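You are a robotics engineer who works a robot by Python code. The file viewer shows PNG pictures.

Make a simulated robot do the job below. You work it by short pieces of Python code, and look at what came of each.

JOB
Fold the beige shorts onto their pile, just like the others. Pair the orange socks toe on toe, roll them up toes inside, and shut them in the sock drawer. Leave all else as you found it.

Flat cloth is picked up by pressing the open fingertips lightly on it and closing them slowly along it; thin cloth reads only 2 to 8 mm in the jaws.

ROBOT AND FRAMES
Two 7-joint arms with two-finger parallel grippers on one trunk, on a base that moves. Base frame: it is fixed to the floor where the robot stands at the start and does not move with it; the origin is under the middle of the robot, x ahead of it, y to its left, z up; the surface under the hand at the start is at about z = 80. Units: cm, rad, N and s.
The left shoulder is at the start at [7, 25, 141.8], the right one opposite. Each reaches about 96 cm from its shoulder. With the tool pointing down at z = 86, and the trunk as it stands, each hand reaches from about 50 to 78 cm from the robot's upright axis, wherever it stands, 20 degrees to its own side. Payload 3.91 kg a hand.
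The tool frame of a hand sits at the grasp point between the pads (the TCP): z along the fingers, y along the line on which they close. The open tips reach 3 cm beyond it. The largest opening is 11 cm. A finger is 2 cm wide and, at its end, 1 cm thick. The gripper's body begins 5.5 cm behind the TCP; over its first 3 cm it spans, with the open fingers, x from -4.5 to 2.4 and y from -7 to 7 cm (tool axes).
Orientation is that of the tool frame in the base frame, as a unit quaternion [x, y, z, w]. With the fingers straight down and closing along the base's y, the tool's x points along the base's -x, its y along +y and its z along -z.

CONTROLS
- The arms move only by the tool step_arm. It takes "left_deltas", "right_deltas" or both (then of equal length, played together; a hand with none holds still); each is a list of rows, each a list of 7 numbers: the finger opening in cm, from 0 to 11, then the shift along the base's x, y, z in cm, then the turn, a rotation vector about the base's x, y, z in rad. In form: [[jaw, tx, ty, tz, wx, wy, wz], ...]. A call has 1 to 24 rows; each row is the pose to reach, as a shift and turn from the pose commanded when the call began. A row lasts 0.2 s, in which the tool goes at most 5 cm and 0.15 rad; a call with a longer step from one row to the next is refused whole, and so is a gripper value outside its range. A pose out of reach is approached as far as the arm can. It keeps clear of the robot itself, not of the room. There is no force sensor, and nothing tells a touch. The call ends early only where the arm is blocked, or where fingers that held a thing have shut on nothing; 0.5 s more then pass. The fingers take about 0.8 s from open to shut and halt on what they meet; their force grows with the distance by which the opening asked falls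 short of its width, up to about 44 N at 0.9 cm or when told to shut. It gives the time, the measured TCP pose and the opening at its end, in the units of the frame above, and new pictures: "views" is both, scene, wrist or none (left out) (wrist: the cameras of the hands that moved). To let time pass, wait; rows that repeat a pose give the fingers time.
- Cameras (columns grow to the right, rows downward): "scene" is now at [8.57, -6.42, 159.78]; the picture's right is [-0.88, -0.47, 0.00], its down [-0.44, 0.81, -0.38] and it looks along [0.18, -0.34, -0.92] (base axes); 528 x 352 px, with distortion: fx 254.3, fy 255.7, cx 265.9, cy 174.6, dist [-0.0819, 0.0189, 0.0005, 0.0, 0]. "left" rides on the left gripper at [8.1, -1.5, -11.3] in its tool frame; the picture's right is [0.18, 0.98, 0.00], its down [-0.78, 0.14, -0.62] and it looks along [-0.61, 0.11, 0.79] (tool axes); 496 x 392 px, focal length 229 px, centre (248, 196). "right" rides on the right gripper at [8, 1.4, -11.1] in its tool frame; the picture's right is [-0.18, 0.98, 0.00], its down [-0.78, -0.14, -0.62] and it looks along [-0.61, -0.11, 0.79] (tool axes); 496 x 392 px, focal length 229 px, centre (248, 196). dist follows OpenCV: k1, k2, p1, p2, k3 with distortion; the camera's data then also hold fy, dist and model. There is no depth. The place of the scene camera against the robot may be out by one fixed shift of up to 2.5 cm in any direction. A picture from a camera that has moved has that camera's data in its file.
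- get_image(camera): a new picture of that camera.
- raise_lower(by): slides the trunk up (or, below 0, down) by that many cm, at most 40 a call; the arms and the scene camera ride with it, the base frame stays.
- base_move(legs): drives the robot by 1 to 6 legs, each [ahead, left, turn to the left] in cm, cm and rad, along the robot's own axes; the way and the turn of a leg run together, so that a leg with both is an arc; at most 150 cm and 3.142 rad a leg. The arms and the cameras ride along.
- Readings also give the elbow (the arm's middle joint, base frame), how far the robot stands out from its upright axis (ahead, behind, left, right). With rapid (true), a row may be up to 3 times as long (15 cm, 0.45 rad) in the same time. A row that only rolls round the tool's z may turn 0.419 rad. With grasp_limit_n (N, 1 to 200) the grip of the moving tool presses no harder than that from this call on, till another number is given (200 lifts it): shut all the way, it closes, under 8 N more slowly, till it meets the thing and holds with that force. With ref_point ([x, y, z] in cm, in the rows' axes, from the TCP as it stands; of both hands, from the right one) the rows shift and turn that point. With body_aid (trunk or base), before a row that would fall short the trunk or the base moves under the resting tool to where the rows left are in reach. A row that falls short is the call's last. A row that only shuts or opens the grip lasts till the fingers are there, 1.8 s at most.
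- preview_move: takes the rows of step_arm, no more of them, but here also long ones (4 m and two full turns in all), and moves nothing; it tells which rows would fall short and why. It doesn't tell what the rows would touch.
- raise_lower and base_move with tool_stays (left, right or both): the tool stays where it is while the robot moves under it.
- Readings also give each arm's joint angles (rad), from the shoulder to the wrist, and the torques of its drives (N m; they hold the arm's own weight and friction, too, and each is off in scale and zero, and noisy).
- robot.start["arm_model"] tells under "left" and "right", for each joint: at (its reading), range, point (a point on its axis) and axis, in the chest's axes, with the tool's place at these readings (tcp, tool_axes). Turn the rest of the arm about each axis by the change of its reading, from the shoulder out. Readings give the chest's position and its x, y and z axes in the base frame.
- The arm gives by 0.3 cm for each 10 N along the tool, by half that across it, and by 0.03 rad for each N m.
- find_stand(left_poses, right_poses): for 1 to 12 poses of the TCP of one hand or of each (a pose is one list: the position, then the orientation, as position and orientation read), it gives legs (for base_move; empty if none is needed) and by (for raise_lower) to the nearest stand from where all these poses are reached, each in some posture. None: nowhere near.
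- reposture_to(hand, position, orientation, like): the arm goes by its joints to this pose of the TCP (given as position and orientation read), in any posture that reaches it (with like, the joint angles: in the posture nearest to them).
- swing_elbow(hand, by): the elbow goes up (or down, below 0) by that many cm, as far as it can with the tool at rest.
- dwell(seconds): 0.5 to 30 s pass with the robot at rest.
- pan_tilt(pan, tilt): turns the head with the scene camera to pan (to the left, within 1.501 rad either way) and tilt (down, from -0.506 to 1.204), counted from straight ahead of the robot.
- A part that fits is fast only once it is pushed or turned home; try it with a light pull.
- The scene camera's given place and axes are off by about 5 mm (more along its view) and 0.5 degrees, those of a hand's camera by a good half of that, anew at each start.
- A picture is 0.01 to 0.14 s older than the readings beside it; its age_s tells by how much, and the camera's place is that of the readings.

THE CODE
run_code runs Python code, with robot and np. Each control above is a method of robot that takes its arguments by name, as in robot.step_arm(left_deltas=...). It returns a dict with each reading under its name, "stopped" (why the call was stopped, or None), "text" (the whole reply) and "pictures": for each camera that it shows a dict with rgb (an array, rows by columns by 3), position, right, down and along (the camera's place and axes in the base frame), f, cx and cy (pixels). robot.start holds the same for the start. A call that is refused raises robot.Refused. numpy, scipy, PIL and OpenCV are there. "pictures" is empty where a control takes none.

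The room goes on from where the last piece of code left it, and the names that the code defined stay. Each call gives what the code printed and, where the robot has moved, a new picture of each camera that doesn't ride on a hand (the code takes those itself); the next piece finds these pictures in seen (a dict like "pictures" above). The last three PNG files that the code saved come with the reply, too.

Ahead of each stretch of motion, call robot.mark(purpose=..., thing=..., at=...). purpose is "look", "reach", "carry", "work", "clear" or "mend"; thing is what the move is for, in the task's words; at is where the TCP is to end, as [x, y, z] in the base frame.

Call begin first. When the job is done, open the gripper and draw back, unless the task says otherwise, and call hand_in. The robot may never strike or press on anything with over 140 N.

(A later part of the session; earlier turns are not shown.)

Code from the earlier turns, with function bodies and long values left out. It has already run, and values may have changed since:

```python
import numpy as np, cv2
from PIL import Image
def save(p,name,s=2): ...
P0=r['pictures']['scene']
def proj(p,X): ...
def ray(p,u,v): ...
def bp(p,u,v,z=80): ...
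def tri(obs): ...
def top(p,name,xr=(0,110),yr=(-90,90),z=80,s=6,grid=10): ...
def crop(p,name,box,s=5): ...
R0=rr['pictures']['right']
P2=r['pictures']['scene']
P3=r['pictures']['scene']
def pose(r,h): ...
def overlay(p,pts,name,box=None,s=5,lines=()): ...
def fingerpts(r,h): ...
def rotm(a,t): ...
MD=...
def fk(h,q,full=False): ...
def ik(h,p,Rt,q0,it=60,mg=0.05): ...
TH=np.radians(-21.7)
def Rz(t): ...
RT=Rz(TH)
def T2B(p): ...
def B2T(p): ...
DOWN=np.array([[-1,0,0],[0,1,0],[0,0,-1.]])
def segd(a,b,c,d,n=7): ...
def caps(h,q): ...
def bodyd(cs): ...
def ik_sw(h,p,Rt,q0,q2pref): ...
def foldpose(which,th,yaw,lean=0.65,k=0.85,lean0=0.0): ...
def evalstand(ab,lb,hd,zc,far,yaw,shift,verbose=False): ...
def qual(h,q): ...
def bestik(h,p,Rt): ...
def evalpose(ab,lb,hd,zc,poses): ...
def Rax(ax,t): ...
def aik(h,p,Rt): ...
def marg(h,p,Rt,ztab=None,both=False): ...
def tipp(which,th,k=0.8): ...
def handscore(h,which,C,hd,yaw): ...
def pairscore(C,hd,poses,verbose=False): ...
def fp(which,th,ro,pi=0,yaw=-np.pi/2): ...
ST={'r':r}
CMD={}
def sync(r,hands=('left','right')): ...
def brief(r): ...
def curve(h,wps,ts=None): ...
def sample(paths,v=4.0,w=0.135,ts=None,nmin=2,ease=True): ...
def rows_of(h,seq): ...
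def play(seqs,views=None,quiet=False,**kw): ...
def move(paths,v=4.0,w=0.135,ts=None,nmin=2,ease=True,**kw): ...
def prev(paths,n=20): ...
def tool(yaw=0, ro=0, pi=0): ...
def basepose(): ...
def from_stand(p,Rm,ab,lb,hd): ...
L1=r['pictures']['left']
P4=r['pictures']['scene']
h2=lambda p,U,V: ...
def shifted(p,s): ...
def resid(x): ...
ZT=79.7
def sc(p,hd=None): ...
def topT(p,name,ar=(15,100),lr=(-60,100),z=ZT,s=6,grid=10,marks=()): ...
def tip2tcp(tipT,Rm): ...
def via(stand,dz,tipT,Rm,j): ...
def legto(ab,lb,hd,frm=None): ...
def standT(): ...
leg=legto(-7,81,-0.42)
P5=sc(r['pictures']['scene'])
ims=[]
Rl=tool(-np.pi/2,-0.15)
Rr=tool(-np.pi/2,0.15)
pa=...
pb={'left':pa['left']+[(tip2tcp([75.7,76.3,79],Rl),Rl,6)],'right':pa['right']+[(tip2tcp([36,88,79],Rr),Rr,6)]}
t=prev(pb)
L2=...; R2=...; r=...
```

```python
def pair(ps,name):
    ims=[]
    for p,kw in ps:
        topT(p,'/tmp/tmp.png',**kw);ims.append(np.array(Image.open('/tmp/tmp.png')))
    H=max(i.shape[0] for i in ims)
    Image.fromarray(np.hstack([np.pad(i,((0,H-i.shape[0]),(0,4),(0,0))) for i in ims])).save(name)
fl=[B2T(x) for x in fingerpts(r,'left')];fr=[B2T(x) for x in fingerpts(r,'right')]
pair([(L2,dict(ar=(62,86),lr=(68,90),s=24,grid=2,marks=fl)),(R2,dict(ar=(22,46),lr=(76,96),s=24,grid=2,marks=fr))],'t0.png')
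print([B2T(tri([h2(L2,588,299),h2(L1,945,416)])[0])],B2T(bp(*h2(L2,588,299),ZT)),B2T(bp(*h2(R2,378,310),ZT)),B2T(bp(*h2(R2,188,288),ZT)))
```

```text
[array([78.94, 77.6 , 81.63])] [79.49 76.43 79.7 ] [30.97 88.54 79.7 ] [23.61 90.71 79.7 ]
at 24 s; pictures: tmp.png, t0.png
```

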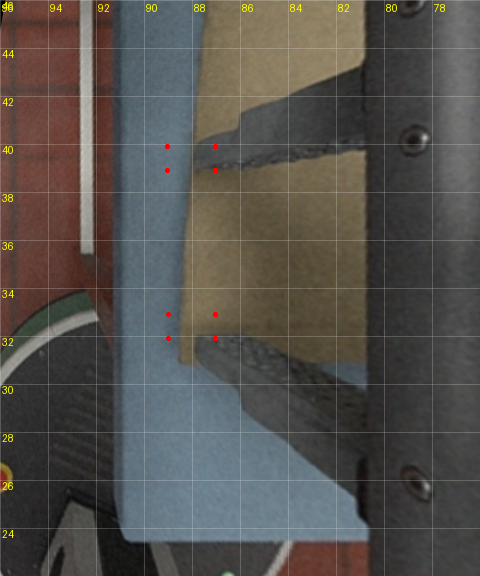

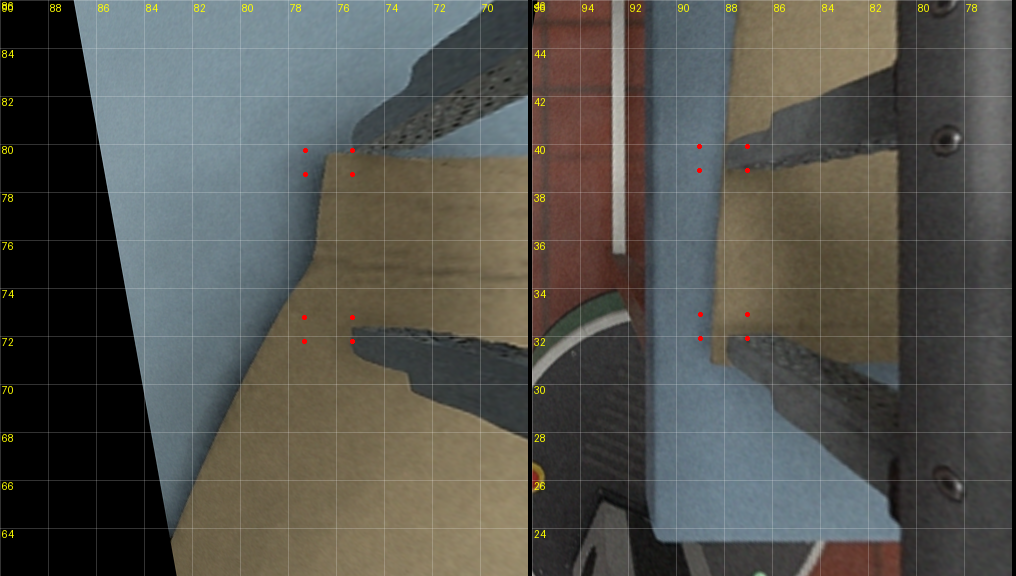

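```python
def force(r,h,r0):
    q=np.array(r[h+'_joint angles']);x,Rx,pts,axs=fk(h,q,True)
    J=np.cross(axs,x-pts)/100;dt=np.array(r[h+'_joint torques'])-np.array(r0[h+'_joint torques'])
    return -np.linalg.lstsq(J,dt,rcond=None)[0],dt
r0=r
robot.mark(purpose="reach",thing="beige shorts",at=list(tip2tcp([75,75.8,79.3],Rl)))
gl=np.array([75,75.8,79.3]);gr=np.array([35.6,87,79.3])
r=move({'left':[(tip2tcp(gl+[0,0,1.8],Rl),Rl,6),(tip2tcp(gl,Rl),Rl,6)],'right':[(tip2tcp(gr+[0,0,1.8],Rr),Rr,6),(tip2tcp(gr,Rr),Rr,6)]},v=1.0,views='wrist')
for h in MD:print(h,force(r,h,r0))
def wr(r,name='w.png',box=(100,80,400,260),s=2):
    ims=[]
    for h in('left','right'):
        if h in r['pictures']:
            im=Image.fromarray(r['pictures'][h]['rgb']).crop(box);ims.append(np.array(im.resize((im.width*s,im.height*s),Image.BICUBIC)))
    Image.fromarray(np.hstack(ims)).save(name)
wr(r)
```

```text
stopped: None t 25.3 base [22.38, 78.09, -0.794] chest z 124.98
  left T [75.08 76.27 83.58] cmd-err [ 0.08 -0.01  1.31] 0.009 gap 5.97 q [ 1.03  0.37 -0.89  0.74  1.02 -1.39 -0.96] elb [ 78.    76.2  106.71]
  right T [35.51 86.59 83.31] cmd-err [-0.07  0.06  1.04] 0.005 gap 6.01 q [ 0.89 -0.15 -1.52  1.49  0.94 -1.51  2.75] elb [ 37.09  39.31 100.4 ]
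left (array([-9.13,  5.1 , 29.54]), array([-15.56,  -5.95,  -7.98,  -7.  ,   0.11,   0.19,  -0.04]))
right (array([ 3.09, -1.33, 22.74]), array([-8.04,  4.84, -7.91, -4.85,  0.61, -0.52, -0.09]))
at 25 s; pictures: scene, w.png
```

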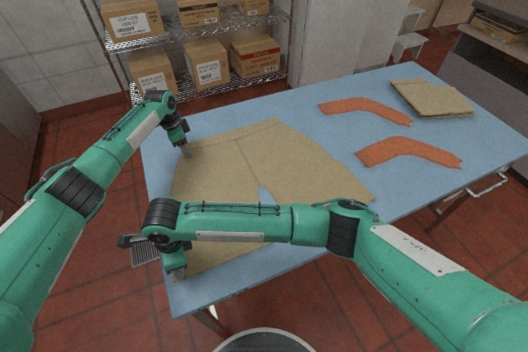

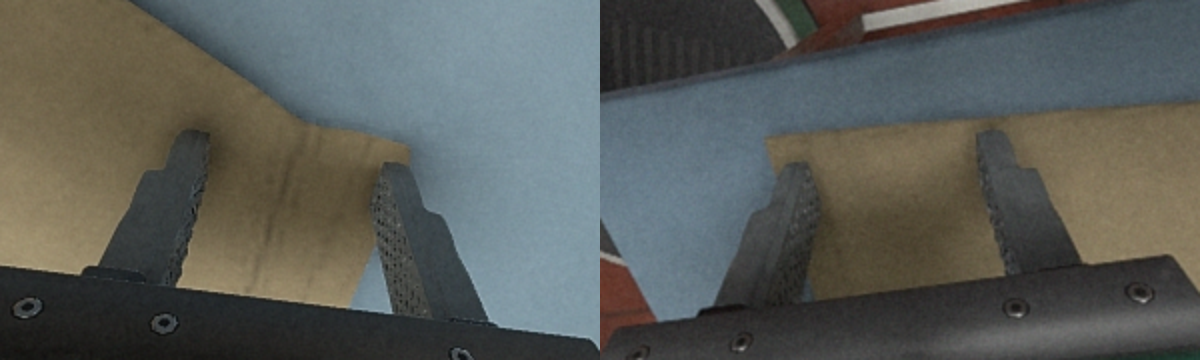

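```python
gl=np.array([75,75.8,80.25]);gr=np.array([35.6,87,80.0])
seq={'left':[],'right':[]}
for k,j in enumerate([6,6,5.4,4.8,4.2,3.6,3.0,2.4,1.8,1.2,0.6,0,0,0]):
    d=(6-max(j,0.6))/2*0.8
    seq['left'].append((tip2tcp(gl+[-d,0,0],Rl),Rl,j));seq['right'].append((tip2tcp(gr+[d,0,0],Rr),Rr,j))
r=play(seq,views='wrist');wr(r)
for h in MD:print(h,force(r,h,r0))
```

```text
stopped: None t 33.0 base [22.38, 78.09, -0.794] chest z 124.88
  left T [73.   76.18 83.67] cmd-err [ 0.12 -0.12  0.45] 0.009 gap 0.7 q [ 0.98  0.42 -0.88  0.9   1.01 -1.43 -0.87] elb [ 78.2   78.58 105.29]
  right T [37.6  86.62 83.36] cmd-err [-0.13  0.12  0.39] 0.004 gap 0.35 q [ 0.9  -0.17 -1.5   1.43  0.95 -1.51  2.71] elb [ 37.79  39.69 100.8 ]
left (array([1.2 , 0.19, 9.88]), array([-6.93, -0.55, -2.94, -3.09,  0.1 , -0.88, -0.01]))
right (array([-1.77, -2.42,  9.24]), array([-1.94,  2.02, -2.59, -2.68, -0.36,  0.03, -0.03]))
at 33 s; pictures: scene, w.png
```

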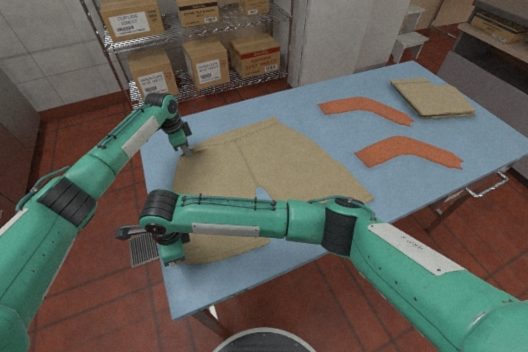

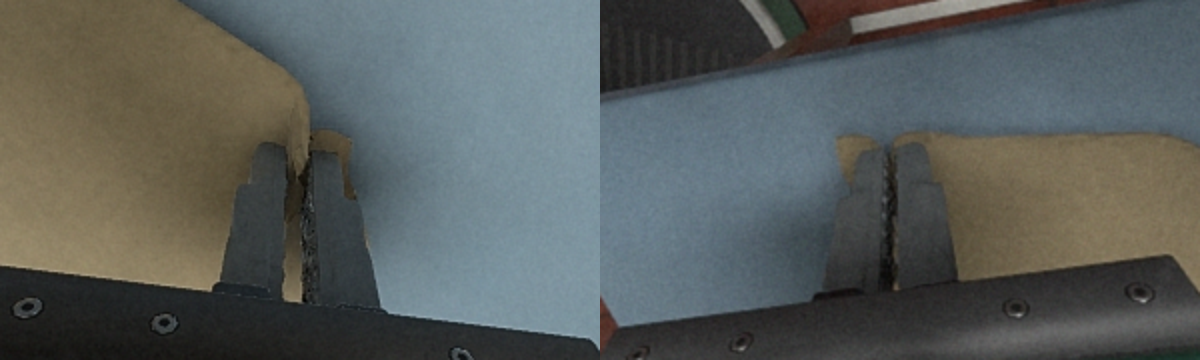

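```python
Y=-np.pi/2
def wp(tip,j,yaw=Y,ro=0,pi=0):
    Rm=tool(yaw,ro,pi);return (tip2tcp(tip,Rm),Rm,j)
robot.mark(purpose="work",thing="beige shorts",at=list(wp([72.9,70.5,91.5],0,Y,0.05,0.2)[0]))
pa={'left':[wp([72.9,75.3,83.5],0,Y,-0.1,0.05),wp([72.9,73.5,87.5],0,Y,-0.03,0.12),wp([72.9,70.5,91.5],0,Y,0.05,0.2)],
    'right':[wp([37.7,85.8,86],0,Y,0.25,0.03),wp([37.7,80.5,95],0,Y,0.4,0.12),wp([37.7,70.5,102.5],0,Y,0.55,0.2)]}
t=prev(pa)
if 'every row is in reach' in t:
    r=move(pa,v=2.5,views='wrist');wr(r,box=(0,0,496,300),s=1)
    save(robot.get_image(camera='scene')['pictures']['scene'],'s.png')
```

```text
every row is in reach
stopped: None t 36.3 base [22.38, 78.09, -0.794] chest z 124.84
  left T [72.27 70.38 94.42] cmd-err [-0.02  0.04 -0.02] 0.005 gap 0.62 q [ 1.12  0.37 -0.98  1.08  0.81 -1.63 -0.63] elb [ 78.9   74.99 109.4 ]
  right T [ 37.15  68.96 104.92] cmd-err [-0.02  0.04 -0.09] 0.005 gap 0.31 q [ 0.99  0.32 -1.05  2.    1.28 -1.49  2.56] elb [ 25.3   24.29 104.71]
at 37 s; pictures: scene, w.png, s.png
```

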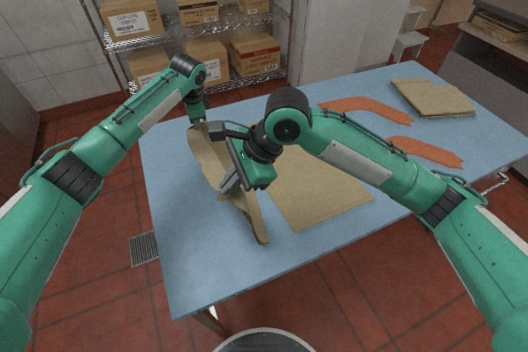

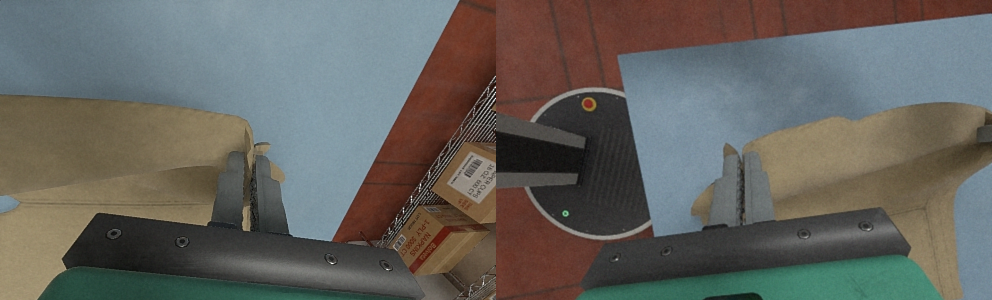

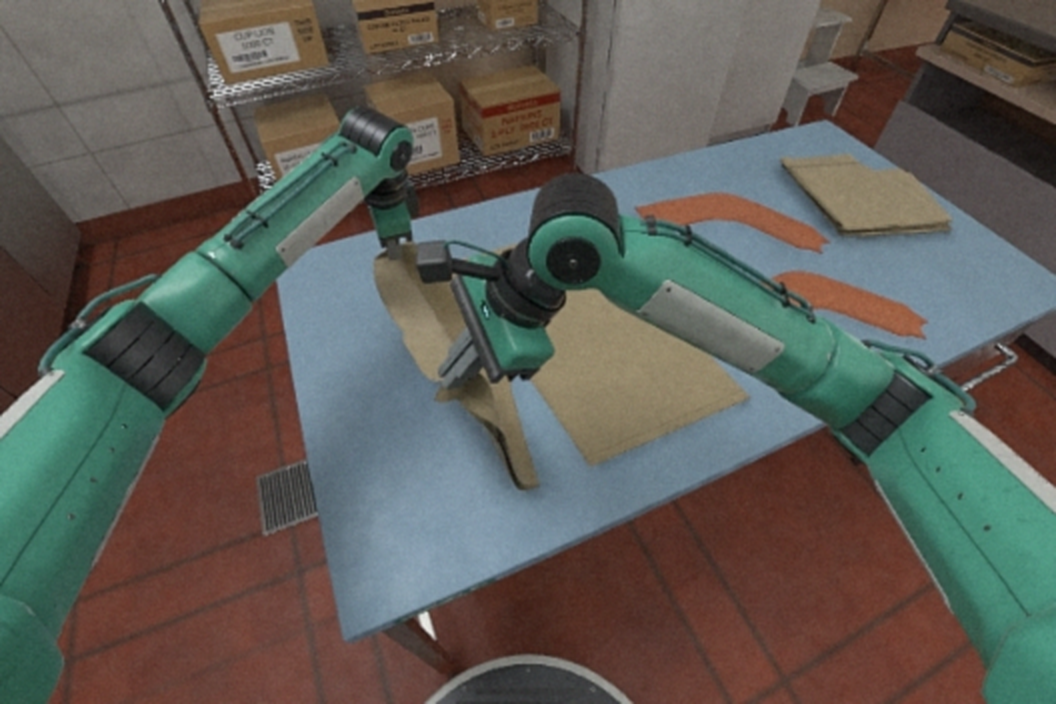

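```python
s0=standT();leg=legto(s0[0],s0[1]-27,s0[2]);print(leg)
robot.mark(purpose="work",thing="beige shorts",at=list(T2B([72.3,43.4,94.4])))
r=robot.base_move(legs=[leg]);sync(r);brief(r);print(standT())
P6=sc(r['pictures']['scene']);save(P6,'s.png')
def wrist():
    d={h:robot.get_image(camera=h)['pictures'][h] for h in('left','right')};return {'pictures':d}
w=wrist();wr(w,box=(0,0,496,300),s=1)
topT(P6,'t0.png',ar=(20,90),lr=(10,80),s=10,grid=5)
```

```text
[10.892639629985915, -24.70527073098492, 0.0]
stopped: None t 39.5 base [13.06, 52.9, -0.79] chest z 124.83
  left T [72.4  43.02 94.39] cmd-err [0. 0. 0.] 0.0 gap 0.62 q [ 1.12  0.37 -0.98  1.08  0.81 -1.63 -0.63] elb [ 68.92  49.49 109.39]
  right T [ 37.21  41.67 104.94] cmd-err [0. 0. 0.] 0.0 gap 0.31 q [ 0.99  0.32 -1.05  2.    1.28 -1.49  2.56] elb [ 15.21  -0.99 104.7 ]
[-7.43 53.98 -0.41]
at 39 s; pictures: scene, s.png, w.png, t0.png
```

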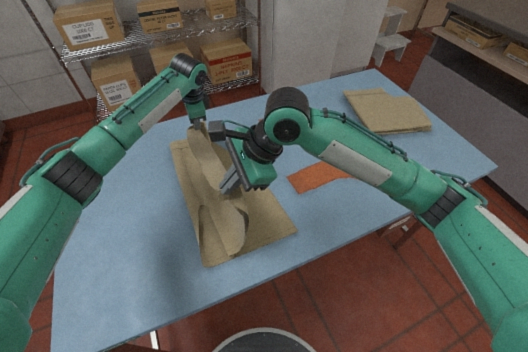

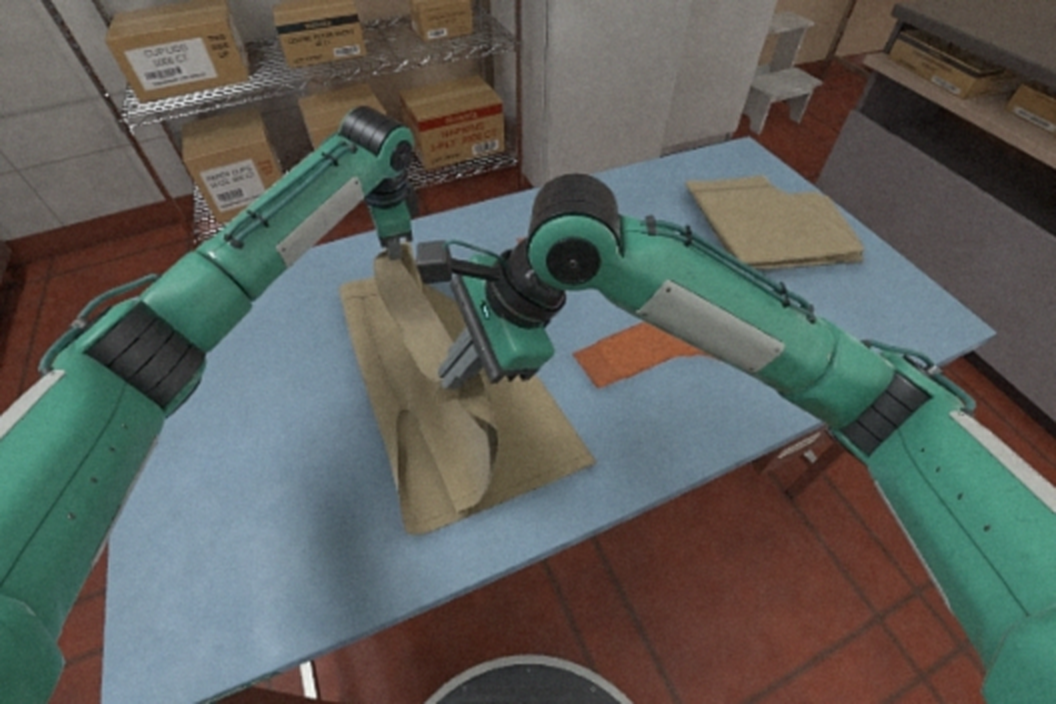

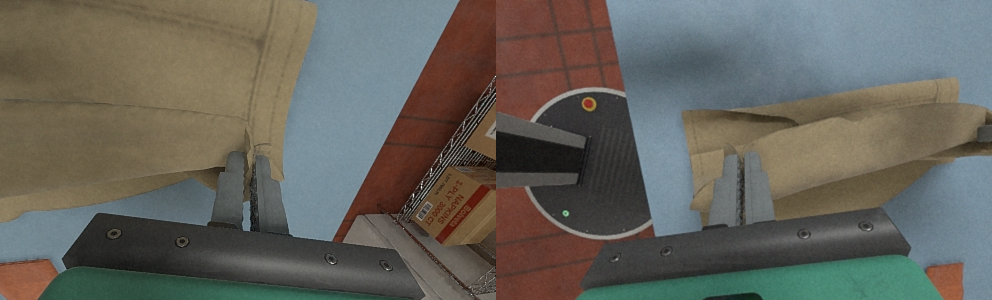

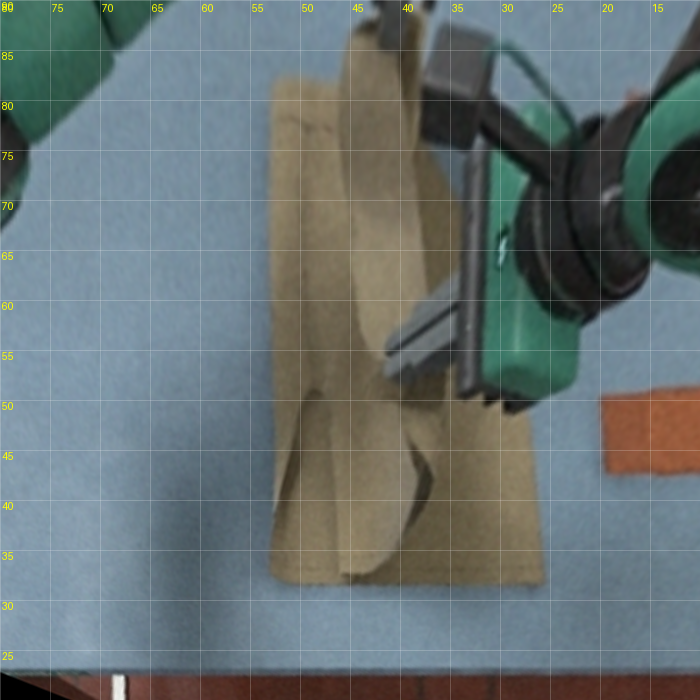

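```python
crop(P6,'c0.png',(150,105,310,280),6)
L3=w['pictures']['left'];R3=w['pictures']['right']
crop(L3,'c1.png',(0,0,360,250),3);crop(R3,'c2.png',(160,50,496,290),3)
```

```text
at 39 s; pictures: c0.png, c1.png, c2.png
```

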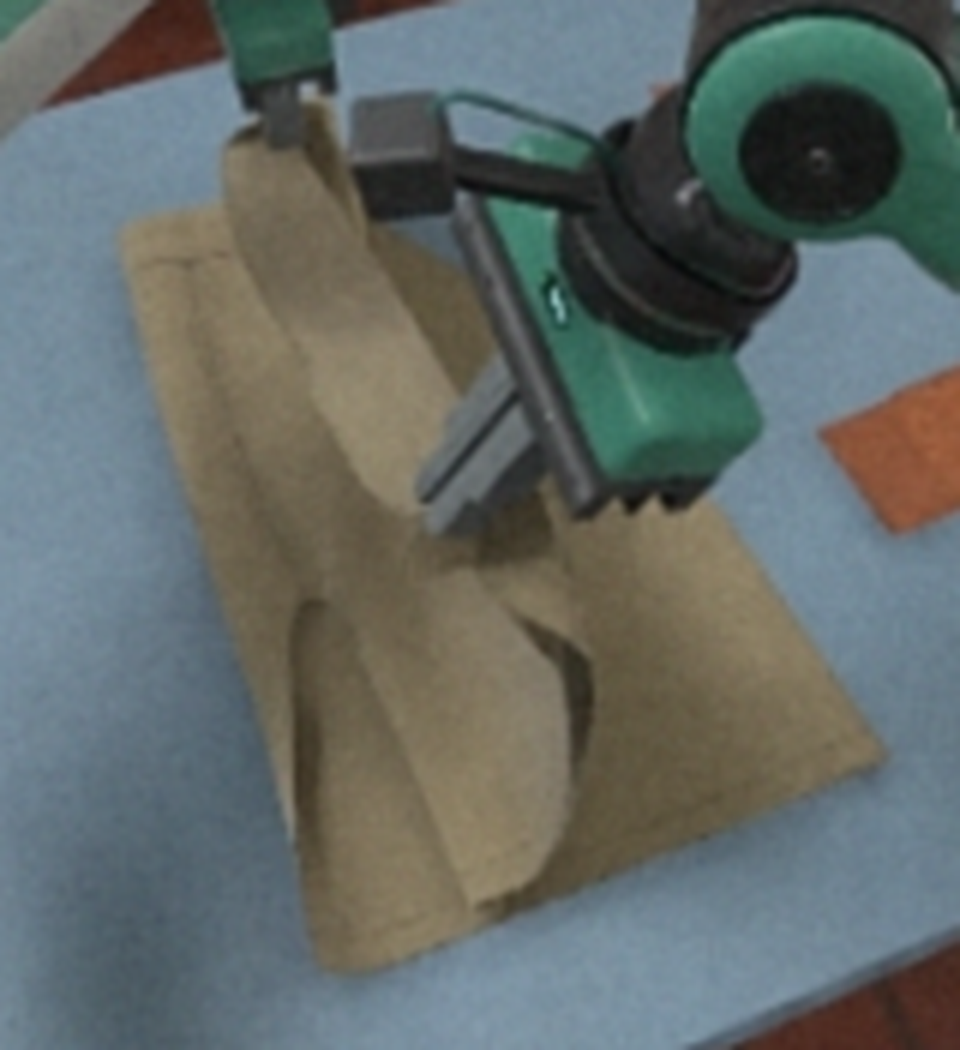

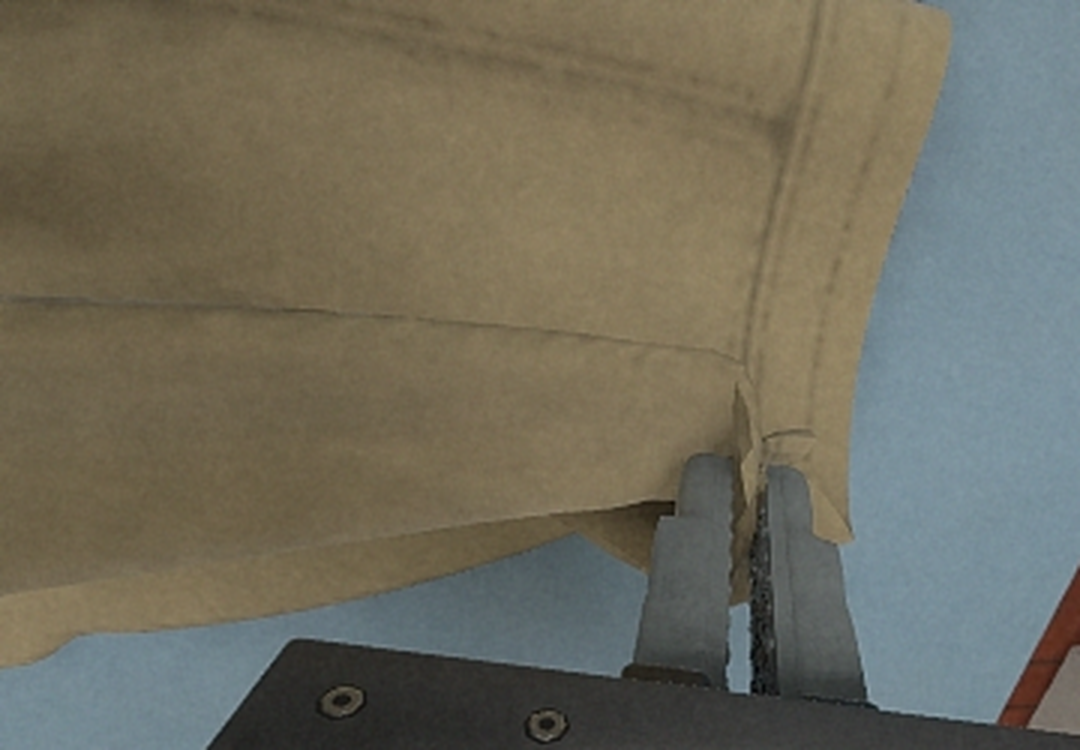

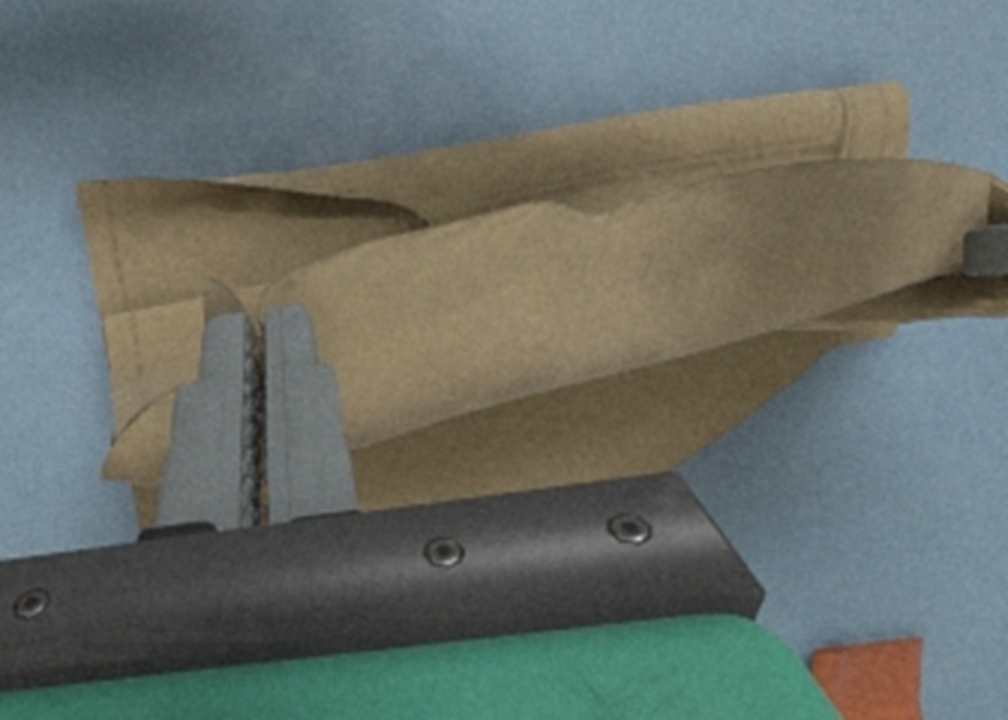

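```python
def tl(ro,yw=0,pi=0):  # table frame: roll about the closing axis, then yaw
    return Rz(yw)@rotm([0,1,0],-pi)@rotm([1,0,0],ro)@Rz(Y)@DOWN
def fq(tip,ro,yw=0,pi=0):
    Rt=tl(ro,yw,pi);return np.array(tip)-3*Rt[:,2],Rt
LB=list(range(25,60,5));print('lb',LB)
for hd in(-0.41,-0.6):
  for ab in(-7,0):
    for zc in(125,118):
        print(hd,ab,zc)
        for nm,ps in(('now ',{'left':fp('w',2.2,0.05,0.2),'right':fp('h',2.0,0.55,0.2)}),('top ',{'left':fq([73,54,97],1.0,-0.2,0.2),'right':fq([37.7,52,107],1.35,-0.2)}),('end ',{'left':fq([73,39,83],1.05,-0.25),'right':fq([37.7,28,83],1.15)})):
            print('   ',nm,' '.join(('%4.2f'%s if s>0 else '  - ') for s in[pairscore(np.array([ab,lb,zc]),hd,ps) for lb in LB]))
# where is the fold now?
print(B2T(tri([(P6,150+122/6,105+232/6),(R3,160+905/3,50+88/3)])[0]),B2T(tri([(P6,150+122/6,105+232/6),(L3,948/3,15/3)])[0]))
print('seam at waist',B2T(tri([(P6,150+190/6,105+260/6),(L3,785/3,130/3)])[0]),'crotch',B2T(tri([(P6,150+315/6,105+600/6),(R3,160+425/3,50+222/3)])[0]))
print('inner hem',B2T(tri([(P6,150+473/6,105+908/6),(R3,160+105/3,50+316/3)])[0]),'low inner hem',B2T(tri([(P6,150+325/6,105+970/6),(R3,160+78/3,50+184/3)])[0]))
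```

```text
lb [25, 30, 35, 40, 45, 50, 55]
-0.41 -7 125
    now  0.08 0.16 0.24 0.33 0.35 0.38 0.44
    top  0.16 0.21 0.24 0.27 0.24 0.22 0.23
    end  0.32 0.32 0.18   -    -    -    - 
-0.41 -7 118
    now  0.04 0.11 0.20 0.30 0.40 0.42 0.44
    top  0.13 0.18 0.22 0.21 0.19 0.21 0.19
    end  0.27 0.25 0.24 0.19   -    -    - 
-0.41 0 125
    now  0.08 0.14 0.22 0.29 0.31 0.26 0.24
    top  0.12 0.19 0.20 0.21 0.19 0.19 0.20
    end  0.27 0.26 0.24 0.23 0.16   -    - 
-0.41 0 118
    now  0.00 0.08 0.14 0.18 0.30 0.25 0.23
    top  0.07 0.14 0.17 0.16 0.17 0.17 0.14
    end  0.21 0.19 0.19 0.20 0.18 0.08   - 
-0.6 -7 125
    now    -  0.08 0.18 0.28 0.36 0.45 0.54
    top  0.02 0.14 0.22 0.19 0.22 0.20 0.18
    end  0.32 0.30 0.28 0.27 0.10   -    - 
-0.6 -7 118
    now    -  0.06 0.15 0.25 0.34 0.43 0.52
    top    -  0.11 0.17 0.13 0.17 0.15 0.17
    end  0.26 0.23 0.21 0.21 0.22 0.04   - 
-0.6 0 125
    now    -  0.05 0.13 0.23 0.32 0.35 0.37
    top  0.06 0.11 0.15 0.12 0.18 0.16 0.15
    end  0.26 0.25 0.23 0.22 0.20 0.20   - 
-0.6 0 118
    now    -    -  0.07 0.18 0.29 0.38 0.37
    top    -  0.04 0.10 0.07 0.12 0.10 0.15
    end  0.20 0.19 0.17 0.17 0.18 0.15 0.12
[78.13 52.3  82.42] [78.94 52.94 82.21]
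seam at waist [75.1  49.61 81.87] crotch [49.   48.43 82.91]
inner hem [31.88 46.25 81.68] low inner hem [31.73 52.9  81.98]
at 39 s; pictures: none, as the robot has not moved
```

```python
def wq(tip,j,ro,yw=0,pi=0):
    p,Rt=fq(tip,ro,yw,pi);return (T2B(p),RT@Rt,j)
pa={'left':[wq([73,50,94.5],0,0.5,-0.1,0.2),wq([73.2,56,95.8],0,1.0,-0.2,0.15)],
    'right':[wq([37.7,49,105],0,0.95,-0.1,0.1),wq([37.4,55,106.5],0,1.35,-0.2,0)]}
t=prev(pa)
def look(box=None,name='s.png',s=4):
    p=sc(robot.get_image(camera='scene')['pictures']['scene'])
    if box:crop(p,name,box,s)
    else:save(p,name)
    return p
if 'every row is in reach' in t:
    robot.mark(purpose="mend",thing="beige shorts",at=list(pa['left'][-1][0]))
    r=move(pa,v=2.5,w=0.11,views='wrist');wr(r,box=(0,0,496,300),s=1)
    P7=look((100,60,360,300))
```

```text
every row is in reach
stopped: None t 41.9 base [13.06, 52.91, -0.79] chest z 124.77
  left T [72.51 53.57 97.44] cmd-err [ 0.05 -0.03  0.04] 0.005 gap 0.62 q [ 1.37  0.33 -1.66  0.95  0.75 -2.02 -0.72] elb [ 69.71  46.01 116.89]
  right T [ 36.92  52.05 107.16] cmd-err [ 0.07 -0.11  0.  ] 0.004 gap 0.31 q [ 0.6   0.17 -0.87  1.96  1.44 -1.01  2.5 ] elb [12.71  9.79 92.7 ]
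at 42 s; pictures: scene, w.png, s.png
```

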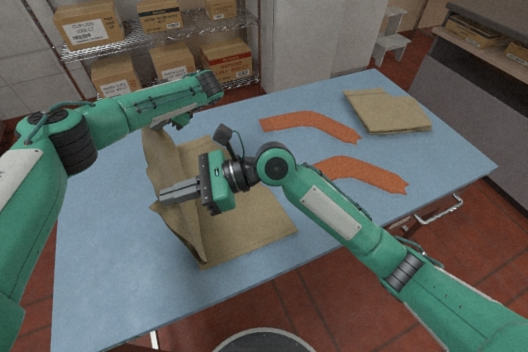

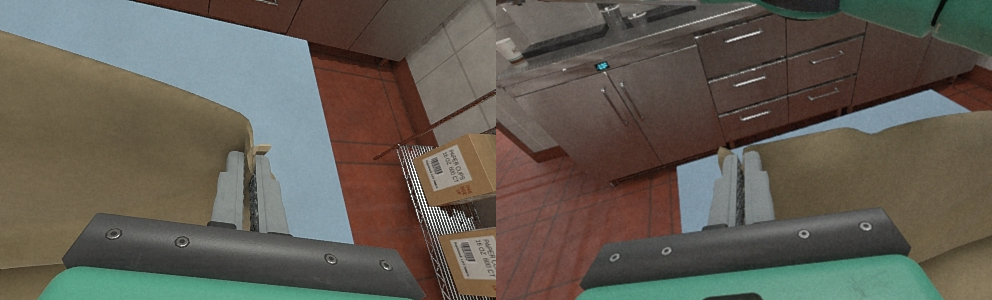

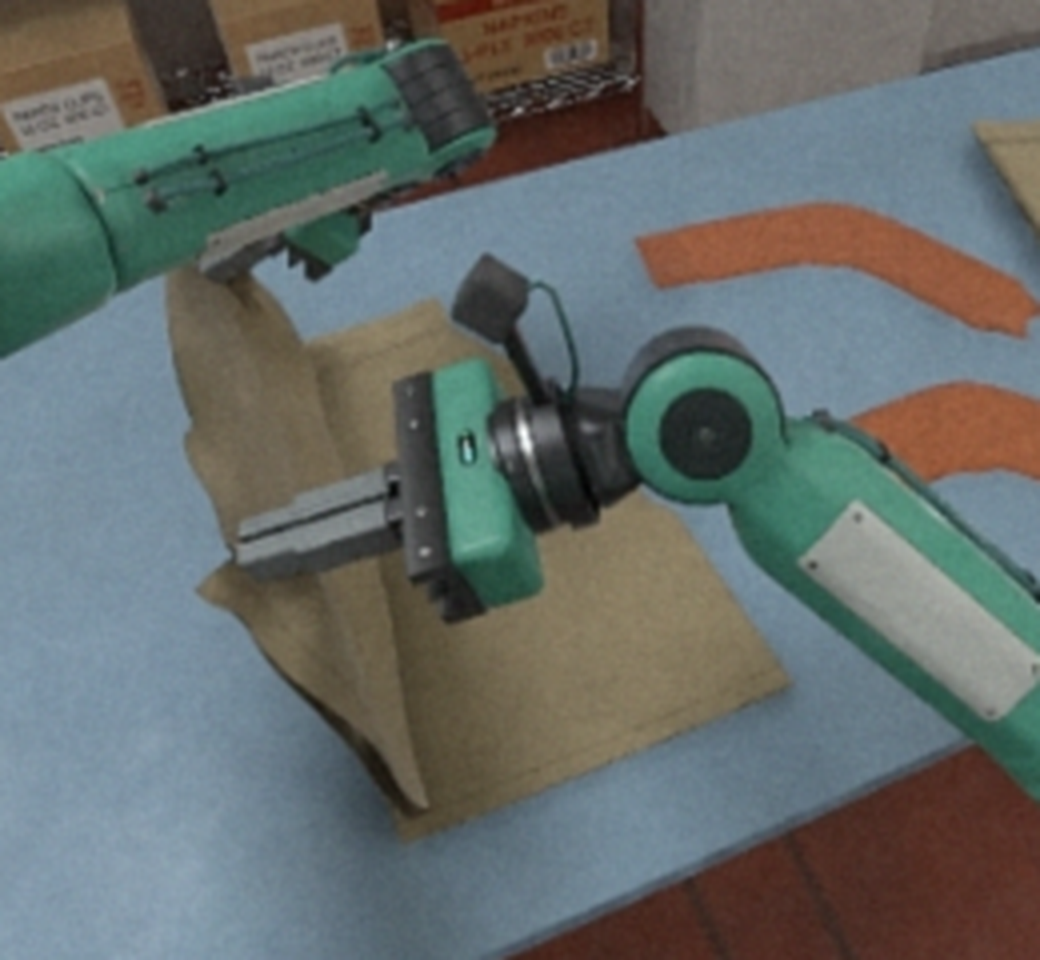

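```python
s0=standT();leg=legto(-3.5,38,-0.45);print(leg)
robot.mark(purpose="work",thing="beige shorts",at=list(CMD['left'][0]))
r=robot.base_move(legs=[leg],tool_stays='both');ST['r']=r;brief(r);sync(r);print(standT())
P8=sc(r['pictures']['scene']);save(P8,'s.png');topT(P8,'t0.png',ar=(20,90),lr=(10,80),z=80.5,s=10,grid=5)
pa={'left':[wq([73.1,50.5,94],0,1.02,-0.22,0.1),wq([73,45.5,90],0,1.05,-0.25,0.05),wq([73,42.4,85.5],0,1.1,-0.25,0)],
    'right':[wq([37.6,46,102.5],0,1.33,-0.15,0),wq([37.7,36.5,94.5],0,1.3,-0.08,0),wq([37.7,31,85.7],0,1.25,0,0)]}
t=prev(pa)
```

```text
[10.24542839616956, -12.89024507956139, -0.038736447682769404]
stopped: None t 46.6 base [10.25, 36.41, -0.834] chest z 124.8
  left T [72.36 53.54 97.33] cmd-err [-0.1   0.   -0.07] 0.002 gap 0.62 q [ 1.43  0.81 -1.81  1.48  0.84 -2.01 -0.57] elb [ 73.21  45.3  120.43]
  right T [ 36.81  52.1  107.1 ] cmd-err [-0.01 -0.02 -0.06] 0.003 gap 0.31 q [ 0.54 -0.13 -1.11  1.89  1.06 -0.93  2.7 ] elb [16.1   3.49 91.51]
[-3.94 37.62 -0.46]
every row is in reach
at 47 s; pictures: scene, s.png, t0.png
```

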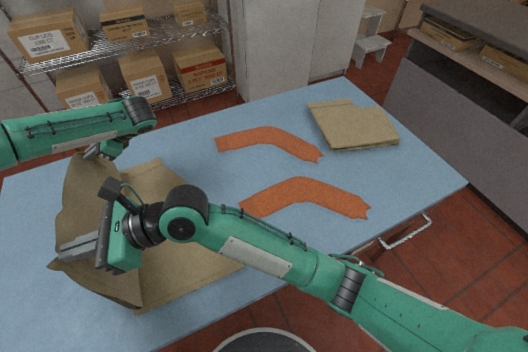

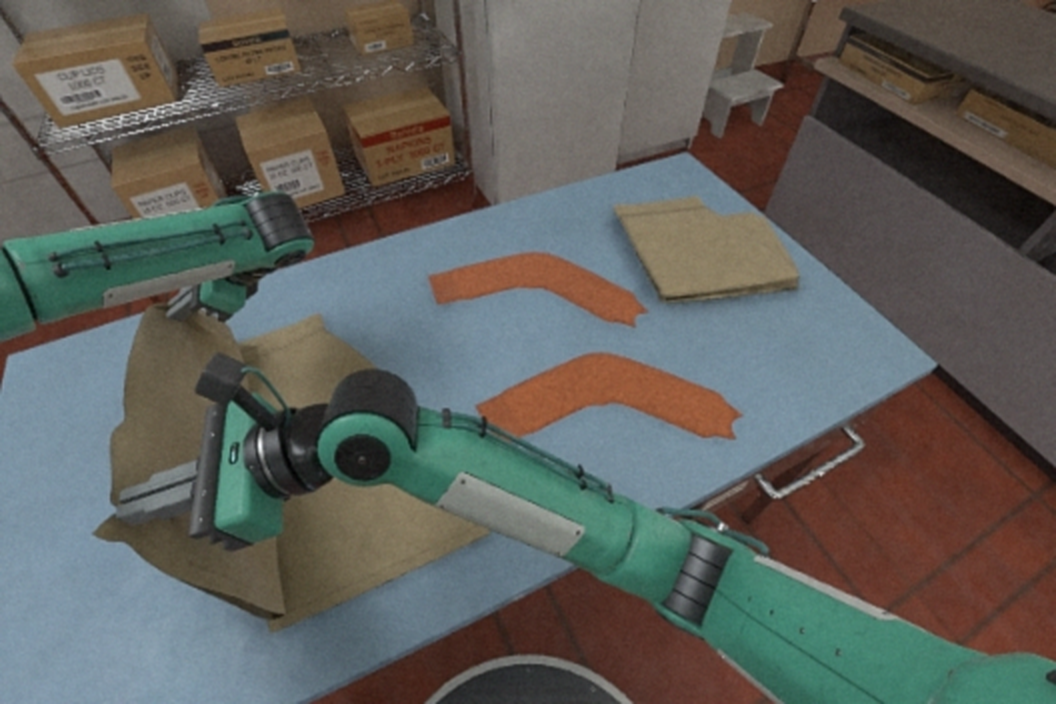

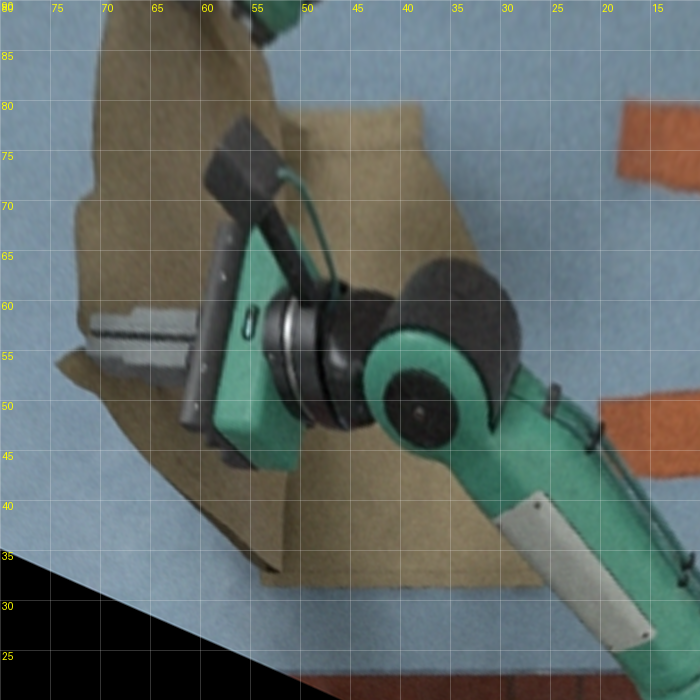

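```python
pa={'left':[wq([73.2,58,98.2],0,1.0,-0.2,0.15)],'right':[wq([37.4,58,109],0,1.35,-0.2,0)]}
t=prev(pa)
if 'every row is in reach' in t:
    robot.mark(purpose="mend",thing="beige shorts",at=list(pa['left'][-1][0]))
    r=move(pa,v=1.5)
    P9=look((20,120,260,330));topT(P9,'t0.png',ar=(20,90),lr=(10,80),z=80.5,s=10,grid=5)
```

```text
every row is in reach
stopped: None t 48.4 base [10.25, 36.42, -0.834] chest z 124.83
  left T [72.48 55.58 99.81] cmd-err [ 0.02 -0.    0.01] 0.002 gap 0.62 q [ 1.54  0.85 -1.91  1.53  0.9  -1.98 -0.57] elb [ 73.51  46.89 123.4 ]
  right T [ 36.84  55.11 109.67] cmd-err [ 0.02 -0.03  0.01] 0.002 gap 0.31 q [ 0.59 -0.21 -1.15  1.86  1.   -0.92  2.79] elb [19.02  4.59 93.1 ]
at 49 s; pictures: scene, s.png, t0.png
```

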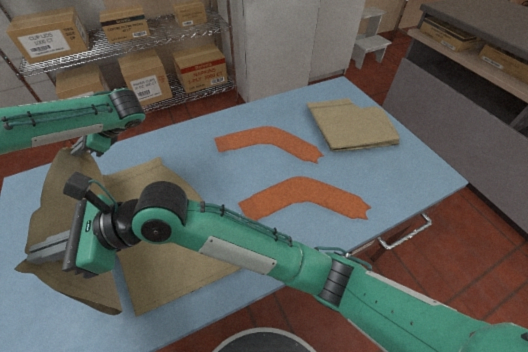

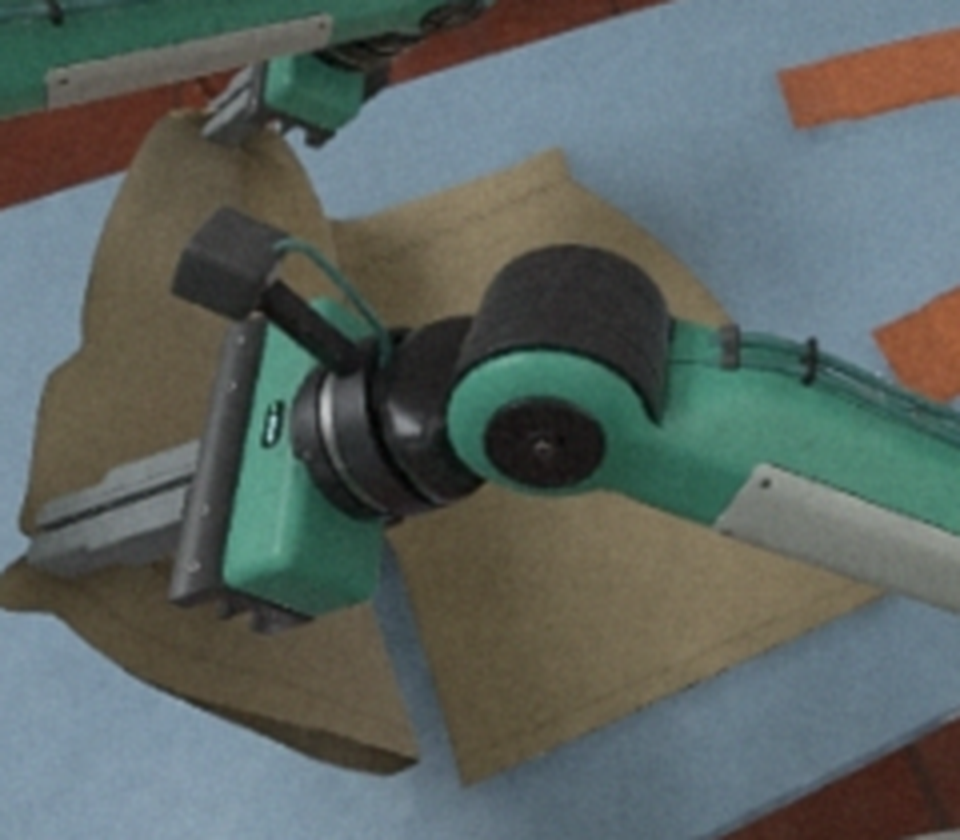

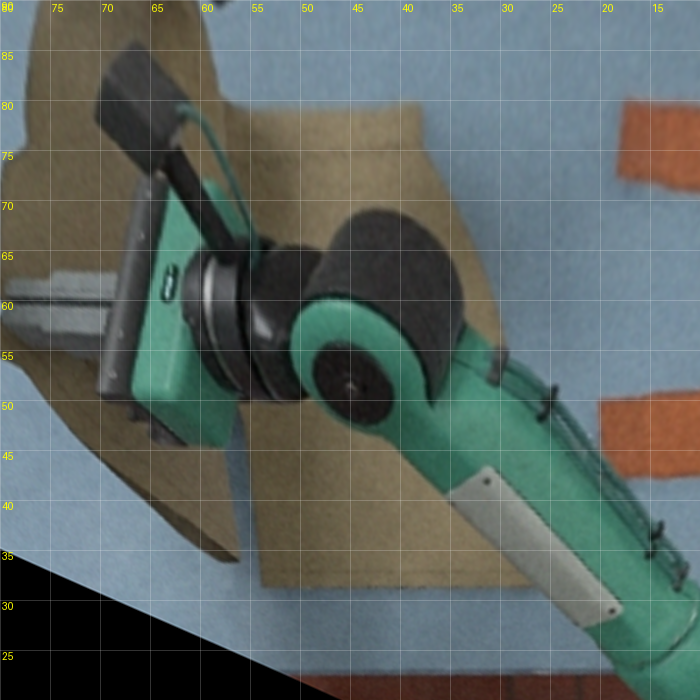

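```python
pa={'left':[wq([73.2,57.3,95.5],0,1.0,-0.2,0.13),wq([73.1,52,93],0,1.02,-0.22,0.1),wq([73,47,89.8],0,1.05,-0.25,0.05)],
    'right':[wq([37.4,57.3,104.5],0,1.35,-0.2,0),wq([37.5,49,101.5],0,1.33,-0.15,0),wq([37.7,39,95.5],0,1.3,-0.08,0)]}
t=prev(pa)
if 'every row is in reach' in t:
    robot.mark(purpose="work",thing="beige shorts",at=list(pa['left'][-1][0]))
    r=move(pa,v=1.8,views='wrist');wr(r,box=(0,0,496,300),s=1)
    P9=look((20,120,260,330));topT(P9,'t0.png',ar=(20,90),lr=(10,80),z=81.5,s=10,grid=5)
```

```text
every row is in reach
stopped: None t 54.0 base [10.25, 36.42, -0.834] chest z 124.77
  left T [72.31 44.46 91.43] cmd-err [ 0.01 -0.05  0.14] 0.003 gap 0.62 q [ 1.42  0.52 -1.98  1.22  0.99 -1.94 -0.57] elb [ 70.69  34.3  118.69]
  right T [37.44 36.07 96.29] cmd-err [-0.05 -0.03 -0.01] 0.008 gap 0.31 q [ 0.53  0.23 -1.02  1.83  1.58 -0.98  2.18] elb [ 5.31 -6.19 91.51]
at 54 s; pictures: scene, w.png, s.png, t0.png
```

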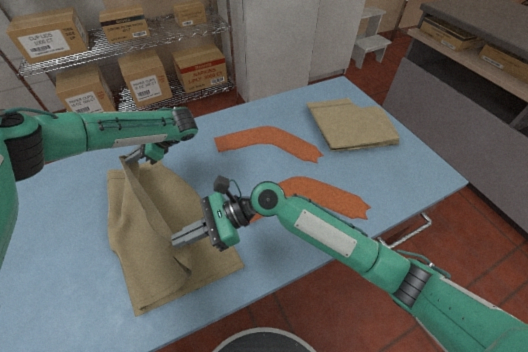

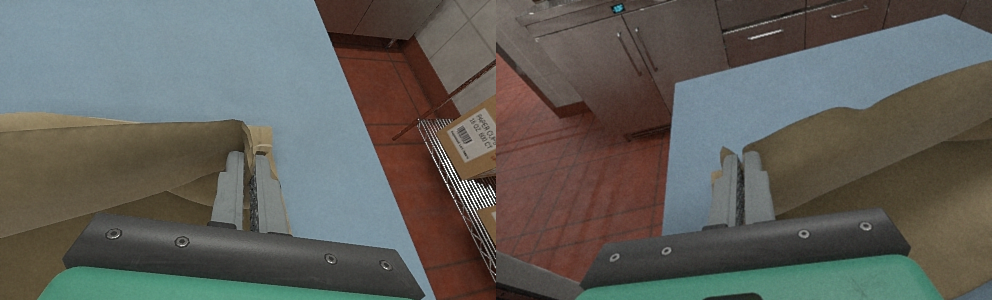

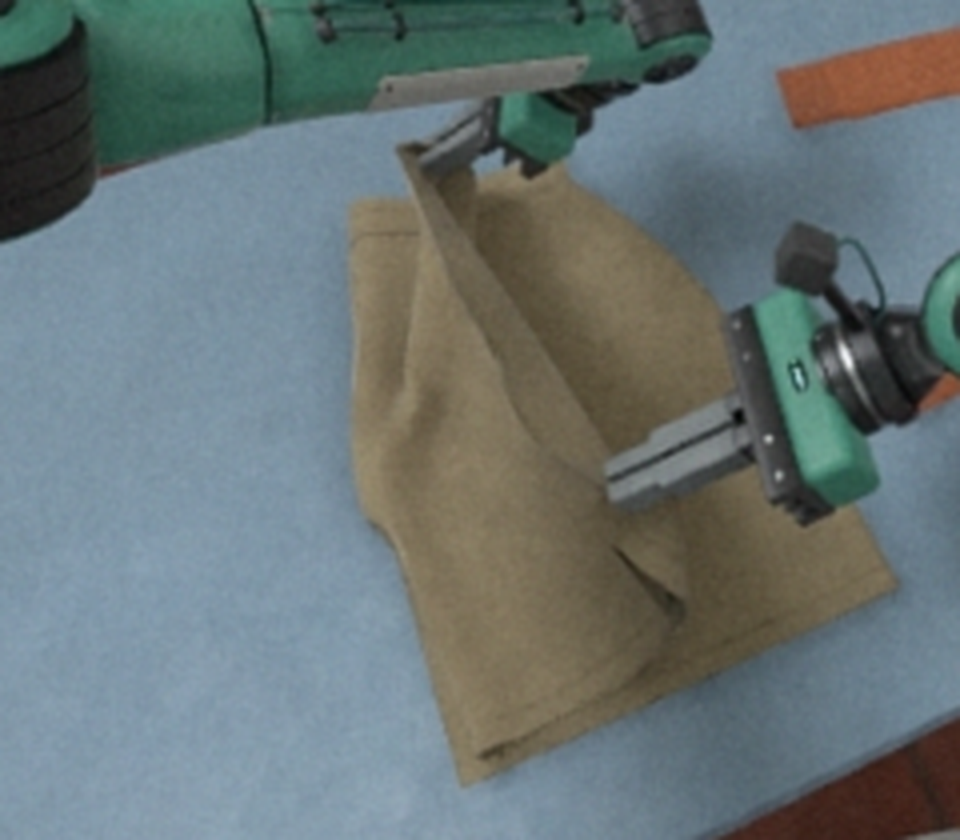

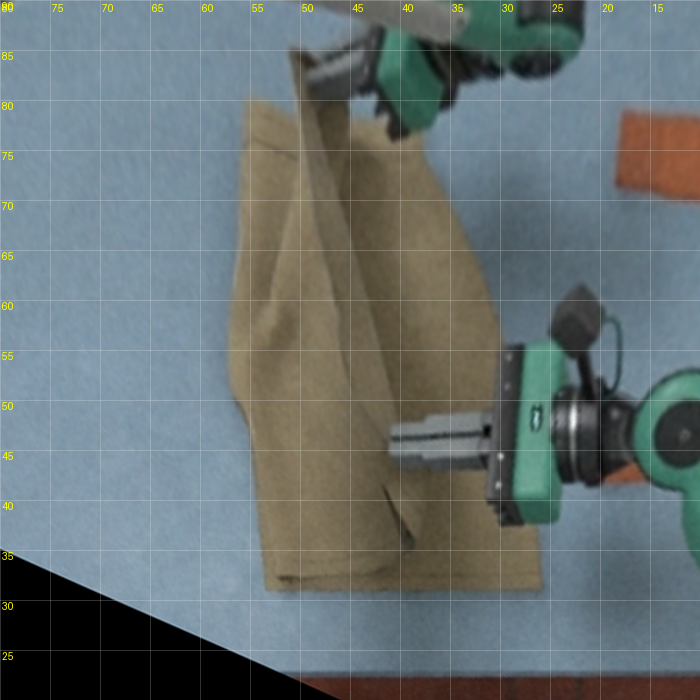

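```python
pa={'left':[wq([73.2,45,87.3],0,1.12,-0.25,0.0),wq([73.4,43.5,85],0,1.2,-0.25,0.0)],
    'right':[wq([37.6,34.5,90.8],0,1.3,-0.04,0),wq([37.5,31.5,86],0,1.28,0,0)]}
t=prev(pa)
if 'every row is in reach' in t:
    robot.mark(purpose="work",thing="beige shorts",at=list(pa['left'][-1][0]))
    r=move(pa,v=1.8,views='wrist');wr(r,box=(0,0,496,300),s=1)
    P9=look((60,120,300,330));topT(P9,'t0.png',ar=(20,90),lr=(10,80),z=81.5,s=10,grid=5)
```

```text
every row is in reach
stopped: None t 56.4 base [10.25, 36.42, -0.834] chest z 124.76
  left T [72.62 40.58 86.18] cmd-err [-0.16 -0.17  0.09] 0.005 gap 0.62 q [ 1.3   0.3  -2.03  0.89  0.95 -1.95 -0.65] elb [ 65.99  27.4  113.51]
  right T [37.49 28.62 86.9 ] cmd-err [-0.02 -0.    0.04] 0.009 gap 0.31 q [ 0.47  0.31 -0.97  1.63  1.77 -1.13  1.8 ] elb [ 1.39 -6.71 90.99]
at 57 s; pictures: scene, w.png, s.png, t0.png
```

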